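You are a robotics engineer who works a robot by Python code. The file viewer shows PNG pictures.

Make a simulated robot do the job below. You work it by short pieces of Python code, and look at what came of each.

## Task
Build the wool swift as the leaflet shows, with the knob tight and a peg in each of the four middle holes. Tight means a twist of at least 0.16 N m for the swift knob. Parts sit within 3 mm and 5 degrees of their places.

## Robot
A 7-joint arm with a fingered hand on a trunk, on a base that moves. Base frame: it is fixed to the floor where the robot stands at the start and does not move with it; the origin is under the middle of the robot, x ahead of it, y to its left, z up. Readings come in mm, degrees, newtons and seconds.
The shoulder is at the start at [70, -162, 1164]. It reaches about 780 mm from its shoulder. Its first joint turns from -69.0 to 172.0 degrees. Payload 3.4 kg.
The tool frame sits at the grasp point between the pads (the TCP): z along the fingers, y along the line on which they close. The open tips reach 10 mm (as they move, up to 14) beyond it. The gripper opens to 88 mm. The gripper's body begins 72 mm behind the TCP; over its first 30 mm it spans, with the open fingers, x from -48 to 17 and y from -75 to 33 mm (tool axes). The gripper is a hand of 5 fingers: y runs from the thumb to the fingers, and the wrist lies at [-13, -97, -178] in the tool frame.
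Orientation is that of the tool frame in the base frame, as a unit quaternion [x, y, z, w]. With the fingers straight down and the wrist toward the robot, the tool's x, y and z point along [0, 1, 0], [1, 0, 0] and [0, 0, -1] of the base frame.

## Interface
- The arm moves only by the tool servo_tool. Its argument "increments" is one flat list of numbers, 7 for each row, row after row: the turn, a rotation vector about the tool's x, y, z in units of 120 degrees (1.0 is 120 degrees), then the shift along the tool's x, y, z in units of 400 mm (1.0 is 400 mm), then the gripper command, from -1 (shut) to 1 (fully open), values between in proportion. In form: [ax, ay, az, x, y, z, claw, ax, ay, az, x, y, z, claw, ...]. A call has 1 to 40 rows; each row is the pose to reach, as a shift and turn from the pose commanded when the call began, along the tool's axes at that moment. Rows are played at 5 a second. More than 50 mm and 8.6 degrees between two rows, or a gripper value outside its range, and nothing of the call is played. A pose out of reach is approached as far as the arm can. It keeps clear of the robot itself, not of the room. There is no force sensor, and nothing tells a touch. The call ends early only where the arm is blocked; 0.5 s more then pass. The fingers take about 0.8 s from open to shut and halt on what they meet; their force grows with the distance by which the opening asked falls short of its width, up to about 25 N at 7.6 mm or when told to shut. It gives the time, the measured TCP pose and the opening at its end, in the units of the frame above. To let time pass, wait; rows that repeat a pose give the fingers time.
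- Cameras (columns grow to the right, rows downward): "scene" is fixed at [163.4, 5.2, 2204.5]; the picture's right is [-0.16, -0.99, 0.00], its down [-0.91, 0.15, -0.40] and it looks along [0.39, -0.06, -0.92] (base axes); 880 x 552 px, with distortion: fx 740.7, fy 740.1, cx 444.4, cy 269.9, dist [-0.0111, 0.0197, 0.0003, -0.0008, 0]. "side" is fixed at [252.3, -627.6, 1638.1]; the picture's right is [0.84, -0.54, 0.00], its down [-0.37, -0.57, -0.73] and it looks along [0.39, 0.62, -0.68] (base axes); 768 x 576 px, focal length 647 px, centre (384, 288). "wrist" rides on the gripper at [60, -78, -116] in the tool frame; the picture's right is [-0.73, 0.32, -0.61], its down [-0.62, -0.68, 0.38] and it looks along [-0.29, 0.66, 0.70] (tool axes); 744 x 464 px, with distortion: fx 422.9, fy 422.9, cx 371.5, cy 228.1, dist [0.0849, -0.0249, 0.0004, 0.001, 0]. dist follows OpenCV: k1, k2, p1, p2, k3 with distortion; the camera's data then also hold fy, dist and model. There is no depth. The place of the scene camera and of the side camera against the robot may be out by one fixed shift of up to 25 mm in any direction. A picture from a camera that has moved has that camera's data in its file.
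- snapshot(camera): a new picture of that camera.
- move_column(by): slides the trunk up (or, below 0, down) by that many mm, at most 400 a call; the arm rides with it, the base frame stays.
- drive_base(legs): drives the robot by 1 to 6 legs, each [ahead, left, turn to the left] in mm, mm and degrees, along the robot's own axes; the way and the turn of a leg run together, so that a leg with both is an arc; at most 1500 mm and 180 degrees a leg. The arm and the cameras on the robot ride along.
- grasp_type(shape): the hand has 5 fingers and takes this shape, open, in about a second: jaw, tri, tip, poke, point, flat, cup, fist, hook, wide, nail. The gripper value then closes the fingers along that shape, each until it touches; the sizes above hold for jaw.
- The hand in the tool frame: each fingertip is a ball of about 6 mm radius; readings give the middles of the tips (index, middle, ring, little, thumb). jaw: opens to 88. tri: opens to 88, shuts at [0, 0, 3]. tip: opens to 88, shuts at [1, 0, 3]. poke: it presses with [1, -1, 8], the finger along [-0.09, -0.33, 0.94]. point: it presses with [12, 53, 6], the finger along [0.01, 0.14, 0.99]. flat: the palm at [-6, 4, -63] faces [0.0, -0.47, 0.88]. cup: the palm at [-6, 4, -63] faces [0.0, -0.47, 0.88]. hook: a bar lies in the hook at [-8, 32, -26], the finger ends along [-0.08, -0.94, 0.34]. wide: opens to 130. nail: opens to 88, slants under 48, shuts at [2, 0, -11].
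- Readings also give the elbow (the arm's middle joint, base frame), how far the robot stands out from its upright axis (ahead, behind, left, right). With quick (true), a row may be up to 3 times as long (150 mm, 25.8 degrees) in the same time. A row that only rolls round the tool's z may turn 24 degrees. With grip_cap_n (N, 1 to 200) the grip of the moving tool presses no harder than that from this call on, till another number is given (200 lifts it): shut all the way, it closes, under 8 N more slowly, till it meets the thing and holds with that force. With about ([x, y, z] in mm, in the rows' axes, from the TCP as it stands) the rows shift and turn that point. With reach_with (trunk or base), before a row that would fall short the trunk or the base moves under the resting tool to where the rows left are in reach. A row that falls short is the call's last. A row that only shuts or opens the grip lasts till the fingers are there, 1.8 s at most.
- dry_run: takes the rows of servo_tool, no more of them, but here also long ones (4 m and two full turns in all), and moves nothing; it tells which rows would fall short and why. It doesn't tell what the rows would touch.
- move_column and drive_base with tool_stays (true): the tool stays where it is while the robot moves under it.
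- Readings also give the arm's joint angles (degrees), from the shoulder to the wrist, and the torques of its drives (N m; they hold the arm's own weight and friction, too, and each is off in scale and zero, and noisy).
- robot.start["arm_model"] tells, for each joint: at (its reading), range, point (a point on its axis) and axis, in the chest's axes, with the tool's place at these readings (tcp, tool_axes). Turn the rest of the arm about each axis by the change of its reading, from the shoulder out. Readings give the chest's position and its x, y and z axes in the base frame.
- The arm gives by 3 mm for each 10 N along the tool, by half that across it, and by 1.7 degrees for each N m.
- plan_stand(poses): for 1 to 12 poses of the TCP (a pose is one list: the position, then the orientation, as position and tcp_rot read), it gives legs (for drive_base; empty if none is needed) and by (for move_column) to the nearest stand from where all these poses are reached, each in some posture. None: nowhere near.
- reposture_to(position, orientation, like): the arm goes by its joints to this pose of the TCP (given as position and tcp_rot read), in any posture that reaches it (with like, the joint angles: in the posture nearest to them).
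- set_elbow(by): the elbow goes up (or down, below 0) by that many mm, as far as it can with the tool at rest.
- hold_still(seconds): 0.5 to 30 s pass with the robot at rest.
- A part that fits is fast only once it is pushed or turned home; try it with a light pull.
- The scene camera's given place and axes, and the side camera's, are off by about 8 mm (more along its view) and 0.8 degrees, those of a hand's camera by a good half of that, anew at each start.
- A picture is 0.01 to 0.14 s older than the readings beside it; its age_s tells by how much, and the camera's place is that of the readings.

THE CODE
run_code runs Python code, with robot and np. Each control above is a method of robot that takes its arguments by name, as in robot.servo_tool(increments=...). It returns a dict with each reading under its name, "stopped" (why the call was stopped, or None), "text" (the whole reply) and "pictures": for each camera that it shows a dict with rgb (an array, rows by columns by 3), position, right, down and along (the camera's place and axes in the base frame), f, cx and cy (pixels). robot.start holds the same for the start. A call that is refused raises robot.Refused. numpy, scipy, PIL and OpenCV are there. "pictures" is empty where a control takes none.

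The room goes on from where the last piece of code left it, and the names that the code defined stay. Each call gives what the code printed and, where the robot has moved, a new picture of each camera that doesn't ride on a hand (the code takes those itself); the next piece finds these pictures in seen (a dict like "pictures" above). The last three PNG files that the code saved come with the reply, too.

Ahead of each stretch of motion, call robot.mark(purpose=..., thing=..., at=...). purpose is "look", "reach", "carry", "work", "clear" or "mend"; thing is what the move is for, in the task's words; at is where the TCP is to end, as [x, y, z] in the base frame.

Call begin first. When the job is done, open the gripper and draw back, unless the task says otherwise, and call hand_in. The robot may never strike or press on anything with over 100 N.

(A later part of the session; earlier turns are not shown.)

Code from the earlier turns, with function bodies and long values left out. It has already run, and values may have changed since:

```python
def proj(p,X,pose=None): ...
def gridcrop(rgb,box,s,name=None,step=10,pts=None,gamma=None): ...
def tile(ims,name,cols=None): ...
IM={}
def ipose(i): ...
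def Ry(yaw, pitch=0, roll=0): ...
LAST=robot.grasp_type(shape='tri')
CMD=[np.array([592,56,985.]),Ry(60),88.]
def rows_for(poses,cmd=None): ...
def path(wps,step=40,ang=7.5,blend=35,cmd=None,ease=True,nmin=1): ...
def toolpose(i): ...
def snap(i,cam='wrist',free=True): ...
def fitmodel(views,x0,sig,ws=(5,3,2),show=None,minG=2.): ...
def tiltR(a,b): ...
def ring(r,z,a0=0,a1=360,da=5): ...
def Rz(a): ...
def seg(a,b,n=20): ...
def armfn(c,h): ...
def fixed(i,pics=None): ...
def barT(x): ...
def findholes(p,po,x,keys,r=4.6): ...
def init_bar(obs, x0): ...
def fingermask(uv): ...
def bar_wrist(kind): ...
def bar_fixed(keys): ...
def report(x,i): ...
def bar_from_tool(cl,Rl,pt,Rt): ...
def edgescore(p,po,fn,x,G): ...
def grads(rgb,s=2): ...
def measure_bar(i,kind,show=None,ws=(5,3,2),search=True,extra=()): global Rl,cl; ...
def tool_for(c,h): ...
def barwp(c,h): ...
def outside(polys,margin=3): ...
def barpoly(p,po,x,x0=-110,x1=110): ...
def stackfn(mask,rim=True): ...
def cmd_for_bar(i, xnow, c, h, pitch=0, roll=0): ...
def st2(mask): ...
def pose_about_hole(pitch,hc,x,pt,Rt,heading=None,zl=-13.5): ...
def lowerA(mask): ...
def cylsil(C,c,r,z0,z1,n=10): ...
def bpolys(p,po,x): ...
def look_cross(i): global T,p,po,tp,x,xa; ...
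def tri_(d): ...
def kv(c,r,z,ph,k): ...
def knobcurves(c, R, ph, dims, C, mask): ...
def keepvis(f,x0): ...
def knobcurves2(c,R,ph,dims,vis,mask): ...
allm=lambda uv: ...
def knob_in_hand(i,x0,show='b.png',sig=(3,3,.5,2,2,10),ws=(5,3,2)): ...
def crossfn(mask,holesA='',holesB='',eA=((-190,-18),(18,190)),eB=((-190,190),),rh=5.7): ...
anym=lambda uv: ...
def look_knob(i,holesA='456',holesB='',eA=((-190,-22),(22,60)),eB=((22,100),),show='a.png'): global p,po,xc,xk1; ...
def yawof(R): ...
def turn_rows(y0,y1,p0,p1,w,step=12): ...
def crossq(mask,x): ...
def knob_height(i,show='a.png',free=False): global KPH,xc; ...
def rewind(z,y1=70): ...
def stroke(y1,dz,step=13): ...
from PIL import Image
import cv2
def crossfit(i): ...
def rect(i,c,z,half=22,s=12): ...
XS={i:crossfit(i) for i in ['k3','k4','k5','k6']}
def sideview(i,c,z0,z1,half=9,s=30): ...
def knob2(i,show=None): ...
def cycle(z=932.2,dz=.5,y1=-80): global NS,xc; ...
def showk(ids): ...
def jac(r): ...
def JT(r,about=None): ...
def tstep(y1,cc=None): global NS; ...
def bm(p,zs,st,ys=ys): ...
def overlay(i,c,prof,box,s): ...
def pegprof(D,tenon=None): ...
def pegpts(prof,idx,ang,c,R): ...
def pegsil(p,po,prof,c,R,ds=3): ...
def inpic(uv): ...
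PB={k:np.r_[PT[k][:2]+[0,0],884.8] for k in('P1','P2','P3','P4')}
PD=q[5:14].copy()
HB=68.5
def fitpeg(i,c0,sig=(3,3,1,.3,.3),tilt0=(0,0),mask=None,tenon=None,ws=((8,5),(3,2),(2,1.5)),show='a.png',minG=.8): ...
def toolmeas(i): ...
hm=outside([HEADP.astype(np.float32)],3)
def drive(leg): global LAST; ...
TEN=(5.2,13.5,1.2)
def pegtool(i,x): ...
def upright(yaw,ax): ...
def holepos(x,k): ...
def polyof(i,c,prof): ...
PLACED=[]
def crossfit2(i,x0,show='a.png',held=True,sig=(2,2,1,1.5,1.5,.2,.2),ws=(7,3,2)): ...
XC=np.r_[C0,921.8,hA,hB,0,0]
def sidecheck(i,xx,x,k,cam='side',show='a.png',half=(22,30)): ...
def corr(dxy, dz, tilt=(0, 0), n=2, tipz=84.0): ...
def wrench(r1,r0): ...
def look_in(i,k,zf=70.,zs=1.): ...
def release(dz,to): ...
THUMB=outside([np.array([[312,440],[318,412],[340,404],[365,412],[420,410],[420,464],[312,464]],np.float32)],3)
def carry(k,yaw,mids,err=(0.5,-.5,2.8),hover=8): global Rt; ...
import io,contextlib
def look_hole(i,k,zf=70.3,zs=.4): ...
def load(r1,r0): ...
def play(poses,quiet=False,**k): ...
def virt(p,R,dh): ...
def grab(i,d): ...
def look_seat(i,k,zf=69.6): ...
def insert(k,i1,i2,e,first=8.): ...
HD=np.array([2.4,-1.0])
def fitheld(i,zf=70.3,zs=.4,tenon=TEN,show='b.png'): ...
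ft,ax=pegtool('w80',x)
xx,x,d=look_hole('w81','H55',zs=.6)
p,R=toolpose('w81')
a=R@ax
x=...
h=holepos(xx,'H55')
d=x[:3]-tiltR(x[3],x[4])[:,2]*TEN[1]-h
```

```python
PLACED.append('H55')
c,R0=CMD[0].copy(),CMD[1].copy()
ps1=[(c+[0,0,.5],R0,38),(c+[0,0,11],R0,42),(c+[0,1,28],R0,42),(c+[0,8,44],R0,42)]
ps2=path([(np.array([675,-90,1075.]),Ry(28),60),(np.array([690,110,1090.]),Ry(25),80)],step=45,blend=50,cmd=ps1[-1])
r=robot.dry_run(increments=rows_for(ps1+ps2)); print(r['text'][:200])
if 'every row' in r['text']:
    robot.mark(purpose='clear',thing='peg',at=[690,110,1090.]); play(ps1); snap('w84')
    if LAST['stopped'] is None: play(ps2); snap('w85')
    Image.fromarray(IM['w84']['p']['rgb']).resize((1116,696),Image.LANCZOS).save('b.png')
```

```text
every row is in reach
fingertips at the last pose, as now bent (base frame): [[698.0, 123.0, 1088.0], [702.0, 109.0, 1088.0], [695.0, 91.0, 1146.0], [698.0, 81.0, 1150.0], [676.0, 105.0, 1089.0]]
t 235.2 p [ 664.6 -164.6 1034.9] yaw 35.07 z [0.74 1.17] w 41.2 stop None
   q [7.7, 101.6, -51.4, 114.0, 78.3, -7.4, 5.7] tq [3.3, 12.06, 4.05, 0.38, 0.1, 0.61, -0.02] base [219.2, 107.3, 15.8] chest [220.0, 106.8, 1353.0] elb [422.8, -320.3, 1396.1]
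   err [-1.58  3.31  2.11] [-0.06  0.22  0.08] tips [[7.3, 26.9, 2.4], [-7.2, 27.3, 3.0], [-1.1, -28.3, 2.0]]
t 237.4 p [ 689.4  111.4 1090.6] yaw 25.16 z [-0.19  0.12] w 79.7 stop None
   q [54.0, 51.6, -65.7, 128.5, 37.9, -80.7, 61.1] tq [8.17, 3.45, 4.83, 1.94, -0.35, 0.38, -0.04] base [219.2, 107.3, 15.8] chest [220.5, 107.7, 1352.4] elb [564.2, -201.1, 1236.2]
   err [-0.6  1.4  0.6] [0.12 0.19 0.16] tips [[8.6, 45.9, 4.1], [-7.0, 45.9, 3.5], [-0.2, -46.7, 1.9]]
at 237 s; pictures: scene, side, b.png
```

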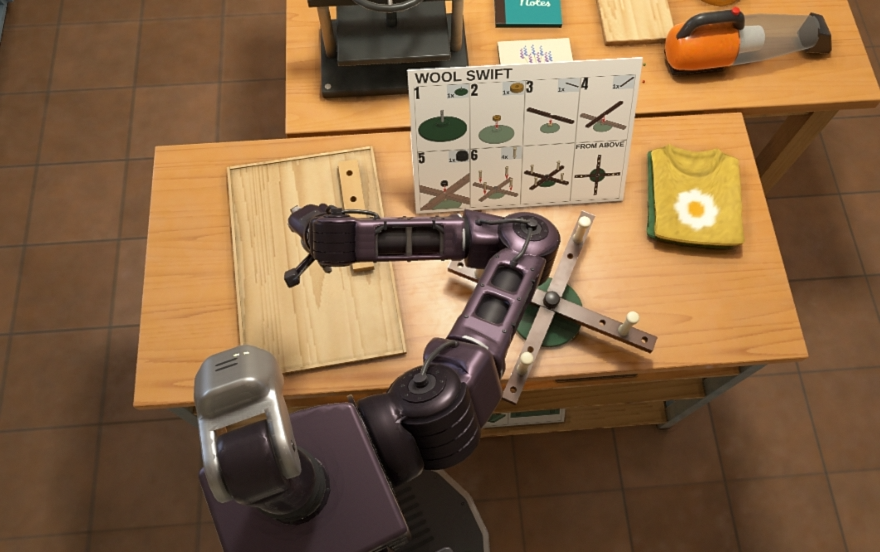

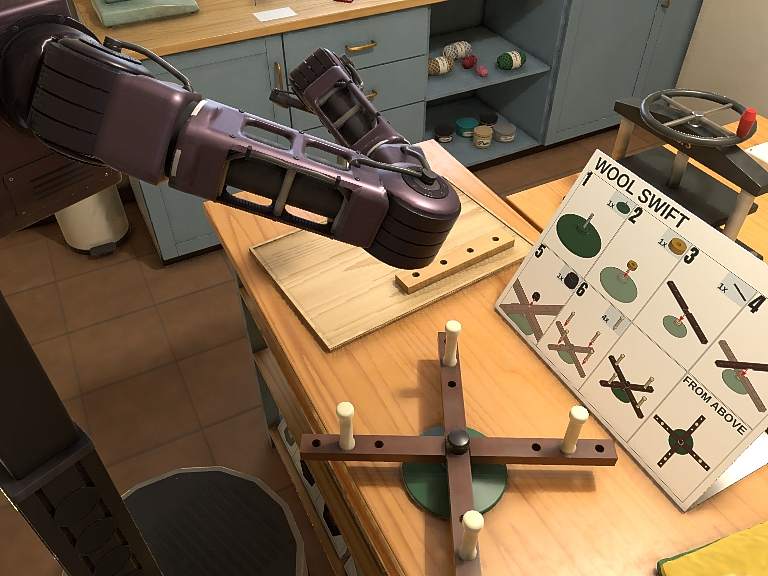

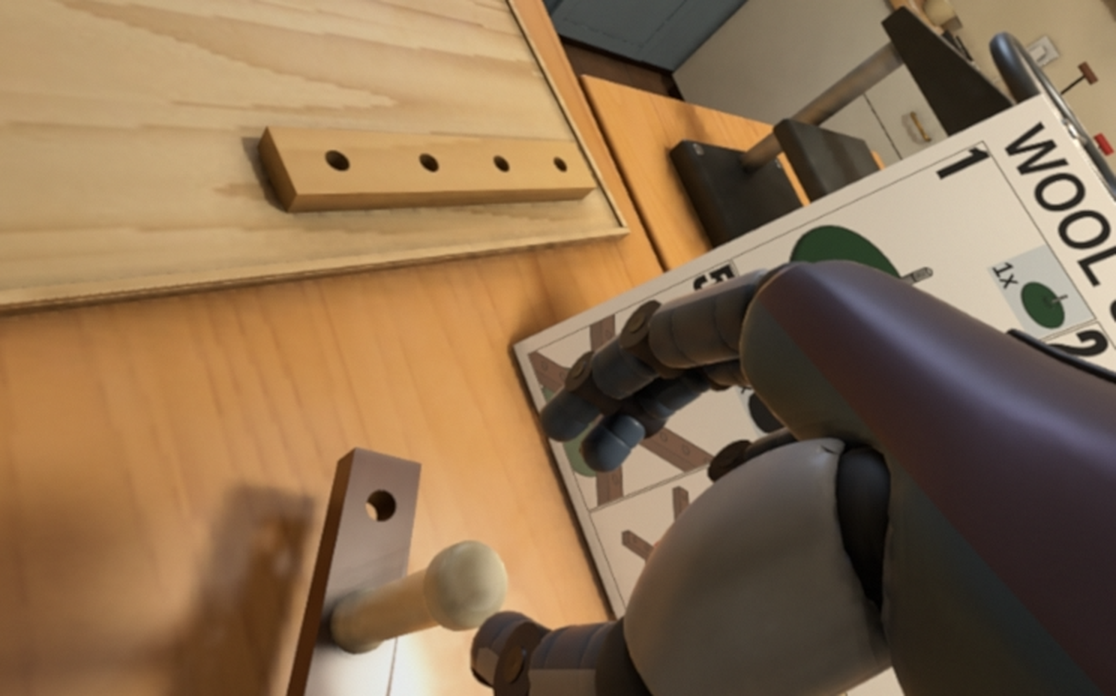

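```python
fixed('f85')
ps=IM['f85side']['p'];po=ipose('f85side'); H_,W_=ps['rgb'].shape[:2]
ins=lambda uv:(uv[:,0]>4)&(uv[:,0]<W_-4)&(uv[:,1]>4)&(uv[:,1]<H_-4)
polys=[cv2.convexHull(proj(ps,np.vstack([ring(r,z,0,345,15)+c for r,z in pr]),po).astype(np.float32))[:,0] for c,pr in [(XC[:3],[(15.5,0),(15.5,19)])]+[(holepos(XC,k),[(11,0),(12,76)]) for k in PLACED]]
m_=outside(polys,1.5); mm=lambda uv:m_(uv)&ins(uv)
fn=lambda x:[(X,{k:v for k,v in o.items() if k not in('pol','out')}) for X,o in crossfn(mm,'1346','1346',((-195,-18),(18,195)),((-195,-18),(18,195)))(x)]
xs=fitmodel([(ps,po,fn)],XC,[2,2,1,1.5,1.5,1,1],ws=(3,2,1.5),minG=1.)
prof=pegprof(PD); ims=[]
for k in PLACED:
    h=holepos(xs,k); x0=np.r_[h,0,0]; x=x0.copy()
    for w in((2.5,2),(1.5,1.2)):
        I,A=pegsil(ps,po,prof,x[:3],tiltR(x[3],x[4]),ds=1)
        with contextlib.redirect_stdout(io.StringIO()):
            x=fitmodel([(ps,po,lambda q:[(pegpts(prof,I,A,q[:3],tiltR(q[3],q[4])),{'mask':ins})])],x0,[.3,.3,3,2,2],ws=w,minG=1.,start=x)
    print(k,'foot-hole',x[:3]-h,'tilt',x[3:])
    uv=proj(ps,pegpts(prof,I,A,h,np.eye(3)),po); c=uv.mean(0).astype(int); y0=min(c[1]-36,H_-72)
    ims.append(gridcrop(ps['rgb'],(c[0]-20,y0,c[0]+20,y0+72),9,gamma=.8,pts=uv[::2],step=20))
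tile(ims,'a.png')
for i,k in(('w61','H236'),('w77','H-35'),('w84','H55')):
    p,R=toolpose(i); dz=p[2]-IM[i]['r']['position'][2]
    with contextlib.redirect_stdout(io.StringIO()):
        x_=crossfit2(i,XC+[0,0,dz,0,0,0,0],held=False,sig=(2,2,.7,1.5,1.5,.5,.5),show=None); h=holepos(x_,k)
        y=fitpeg(i,h,sig=(.4,.4,2,2,2),mask=THUMB,show=None)
    print(i,k,'foot-hole',y[:3]-h,'tilt',y[3:])
Image.fromarray(cv2.resize(seen['side']['rgb'][300:576,285:640],None,fx=4,fy=4,interpolation=cv2.INTER_CUBIC)).save('b.png')
s0=IM['sc0']['p']['rgb']; Image.fromarray(np.vstack([s0,seen['scene']['rgb']])).save('c.png')
```

```text
fit [ 586.44 -289.51  920.74  -34.51 -123.57   -0.16   -0.  ] +- [0.19 0.22 0.42 0.11 0.05 0.14 0.17] med px 0.09 n 281
H236 foot-hole [ 0.21 -0.25  3.15] tilt [-0.08 -0.06]
H145 foot-hole [-0.22  0.11  1.34] tilt [ 0.64 -0.45]
H-35 foot-hole [-0.17  0.37  2.64] tilt [ 0.9 -1.3]
H55 foot-hole [-0.2   0.18  2.4 ] tilt [ 0.52 -0.94]
w61 H236 foot-hole [0.61 0.64 2.22] tilt [-1.09 -1.15]
w77 H-35 foot-hole [-0.38  0.15  1.77] tilt [-0.92 -0.62]
w84 H55 foot-hole [ 0.7   0.61 -0.95] tilt [-0.4   0.22]
at 237 s; pictures: a.png, b.png, c.png
```

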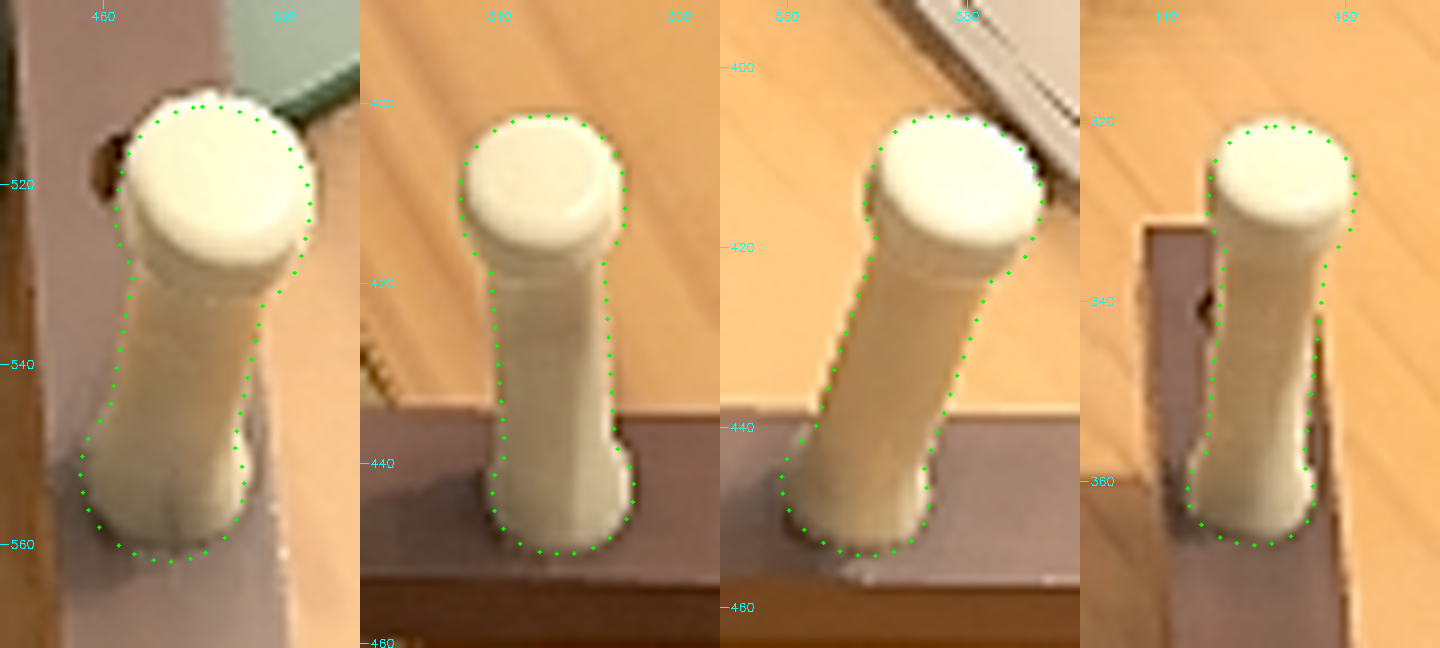

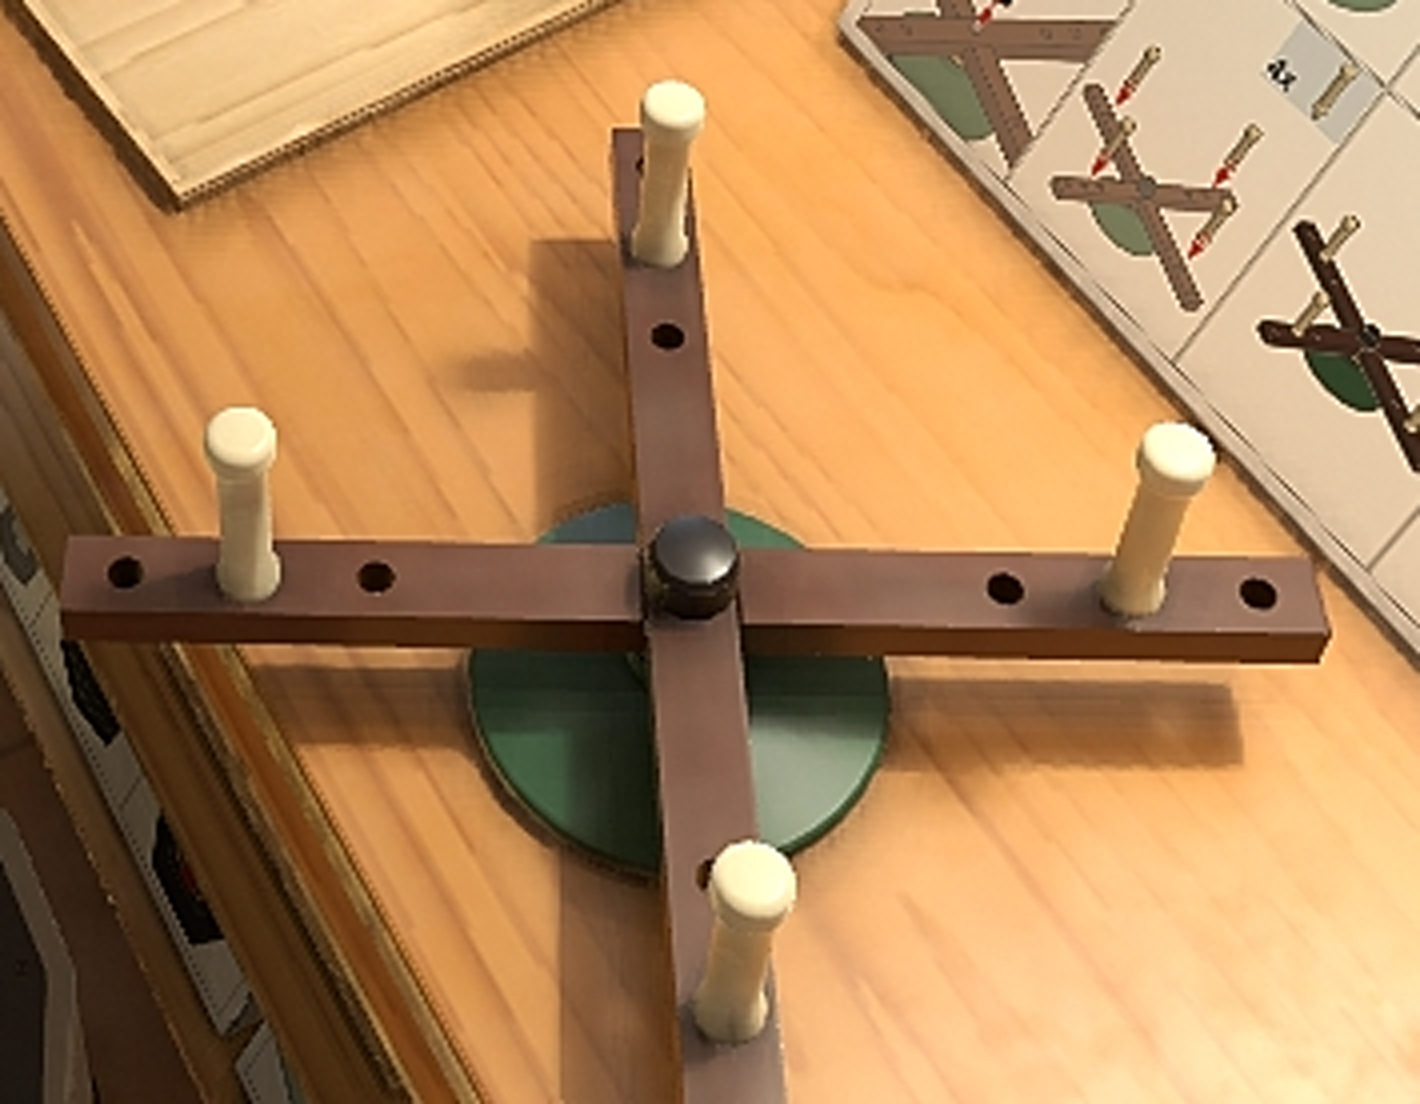

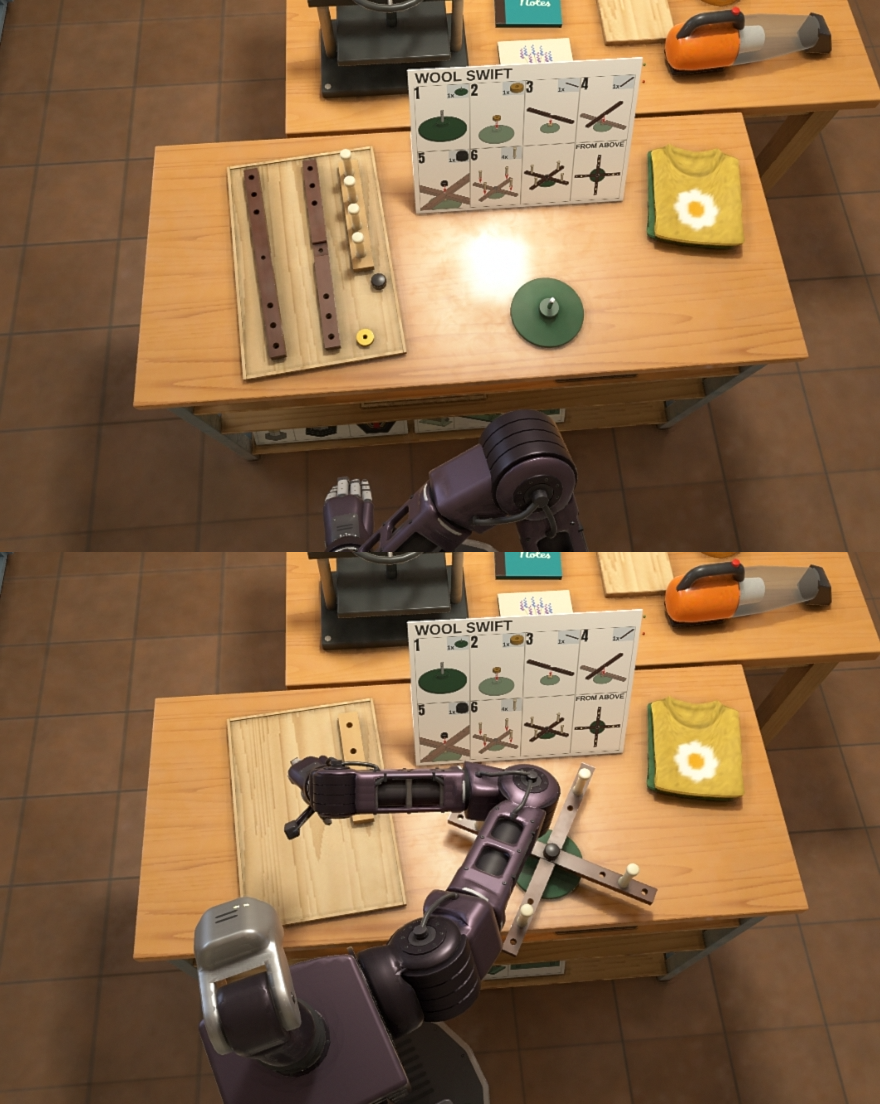

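```python
ps=IM['f85side']['p'];po=ipose('f85side'); p0=IM['f38side']['p']; po0=ipose('f38side')
for k in('P4','P3','P2','P1'):
    with contextlib.redirect_stdout(io.StringIO()):
        q=fitmodel([(ps,po,lambda q:[(ring(q[2],0,0,355,12)+PB[k]+[q[0],q[1],0],{'mask':ins})])],[0,0,5.8],[2,2,.5],ws=(2,1.5),minG=1.)
        h=PB[k]+[q[0],q[1],0]; x0=np.r_[h,0,0]; x=x0.copy()
        for w in((2.5,2),(1.5,1.2)):
            I,A=pegsil(p0,po0,prof,x[:3],tiltR(x[3],x[4]),ds=1)
            x=fitmodel([(p0,po0,lambda q:[(pegpts(prof,I,A,q[:3],tiltR(q[3],q[4])),{'mask':ins})])],x0,[.3,.3,3,2,2],ws=w,minG=1.,start=x)
    print(k,'in rack: foot-hole',x[:3]-h,'tilt',x[3:])
ims=[]
for i in('k11','w50','w55','w61'):
    p,R=toolpose(i)
    with contextlib.redirect_stdout(io.StringIO()):
        sv=list(PLACED); PLACED[:]=['H236'] if i=='w61' else []
        x_=XS[i] if i in XS else crossfit2(i,np.r_[586.8,-290.2,920.5,-34.9,-124.1,0,0],held=(i=='w55'),show=None); PLACED[:]=sv
    ims.append((np.clip(rect(i,x_,x_[2]+18.8,half=19,s=10)/170,0,1)**.8*255).astype(np.uint8))
Image.fromarray(np.hstack(ims)).save('a.png')
tile([gridcrop(IM[i]['p']['rgb'],(435,418,482,465),10,gamma=.6,step=20) for i in('f55side','f66side','f85side')],'b.png')
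```

```text
P4 in rack: foot-hole [0.06 0.02 3.15] tilt [ 1.9  -1.63]
P3 in rack: foot-hole [ 0.04 -0.02 -0.06] tilt [-0.92  0.71]
P2 in rack: foot-hole [ 0.06 -0.07 -0.58] tilt [-1.64  1.22]
P1 in rack: foot-hole [ 0.05 -0.06  0.04] tilt [-1.01  1.24]
at 237 s; pictures: a.png, b.png
```

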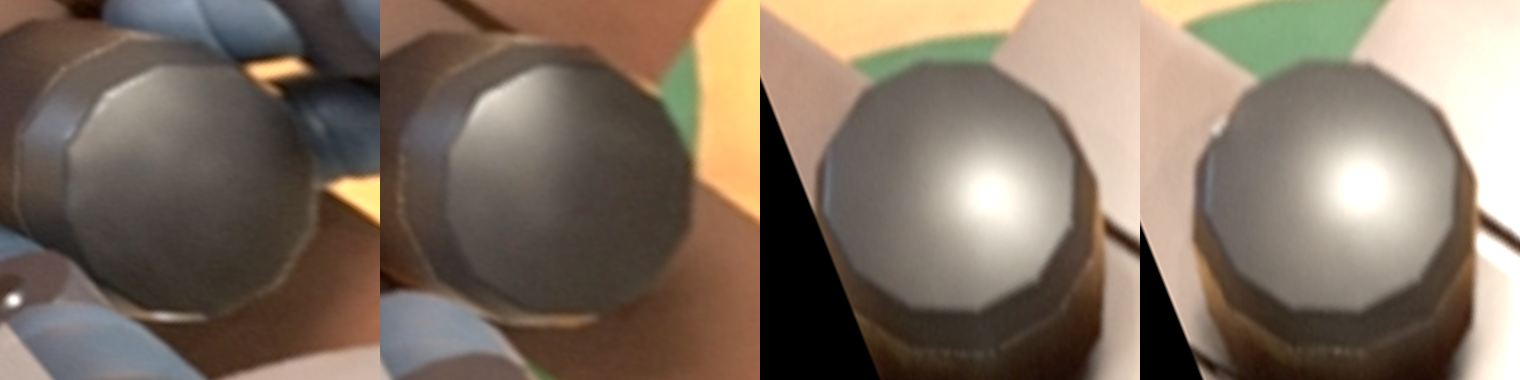

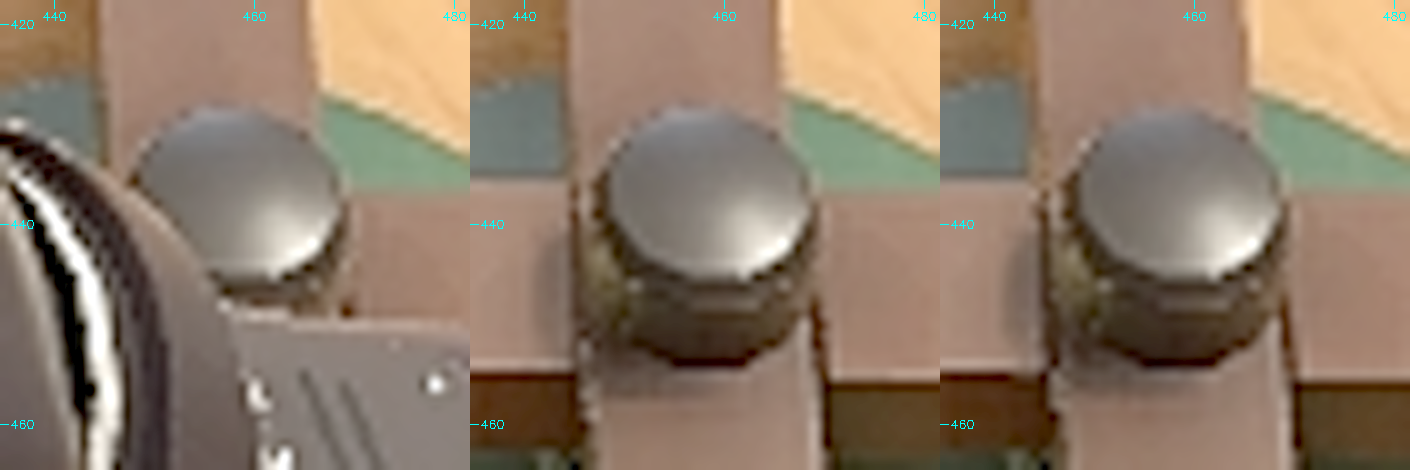

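Request:
hand_in()

```text
Handed in.
```

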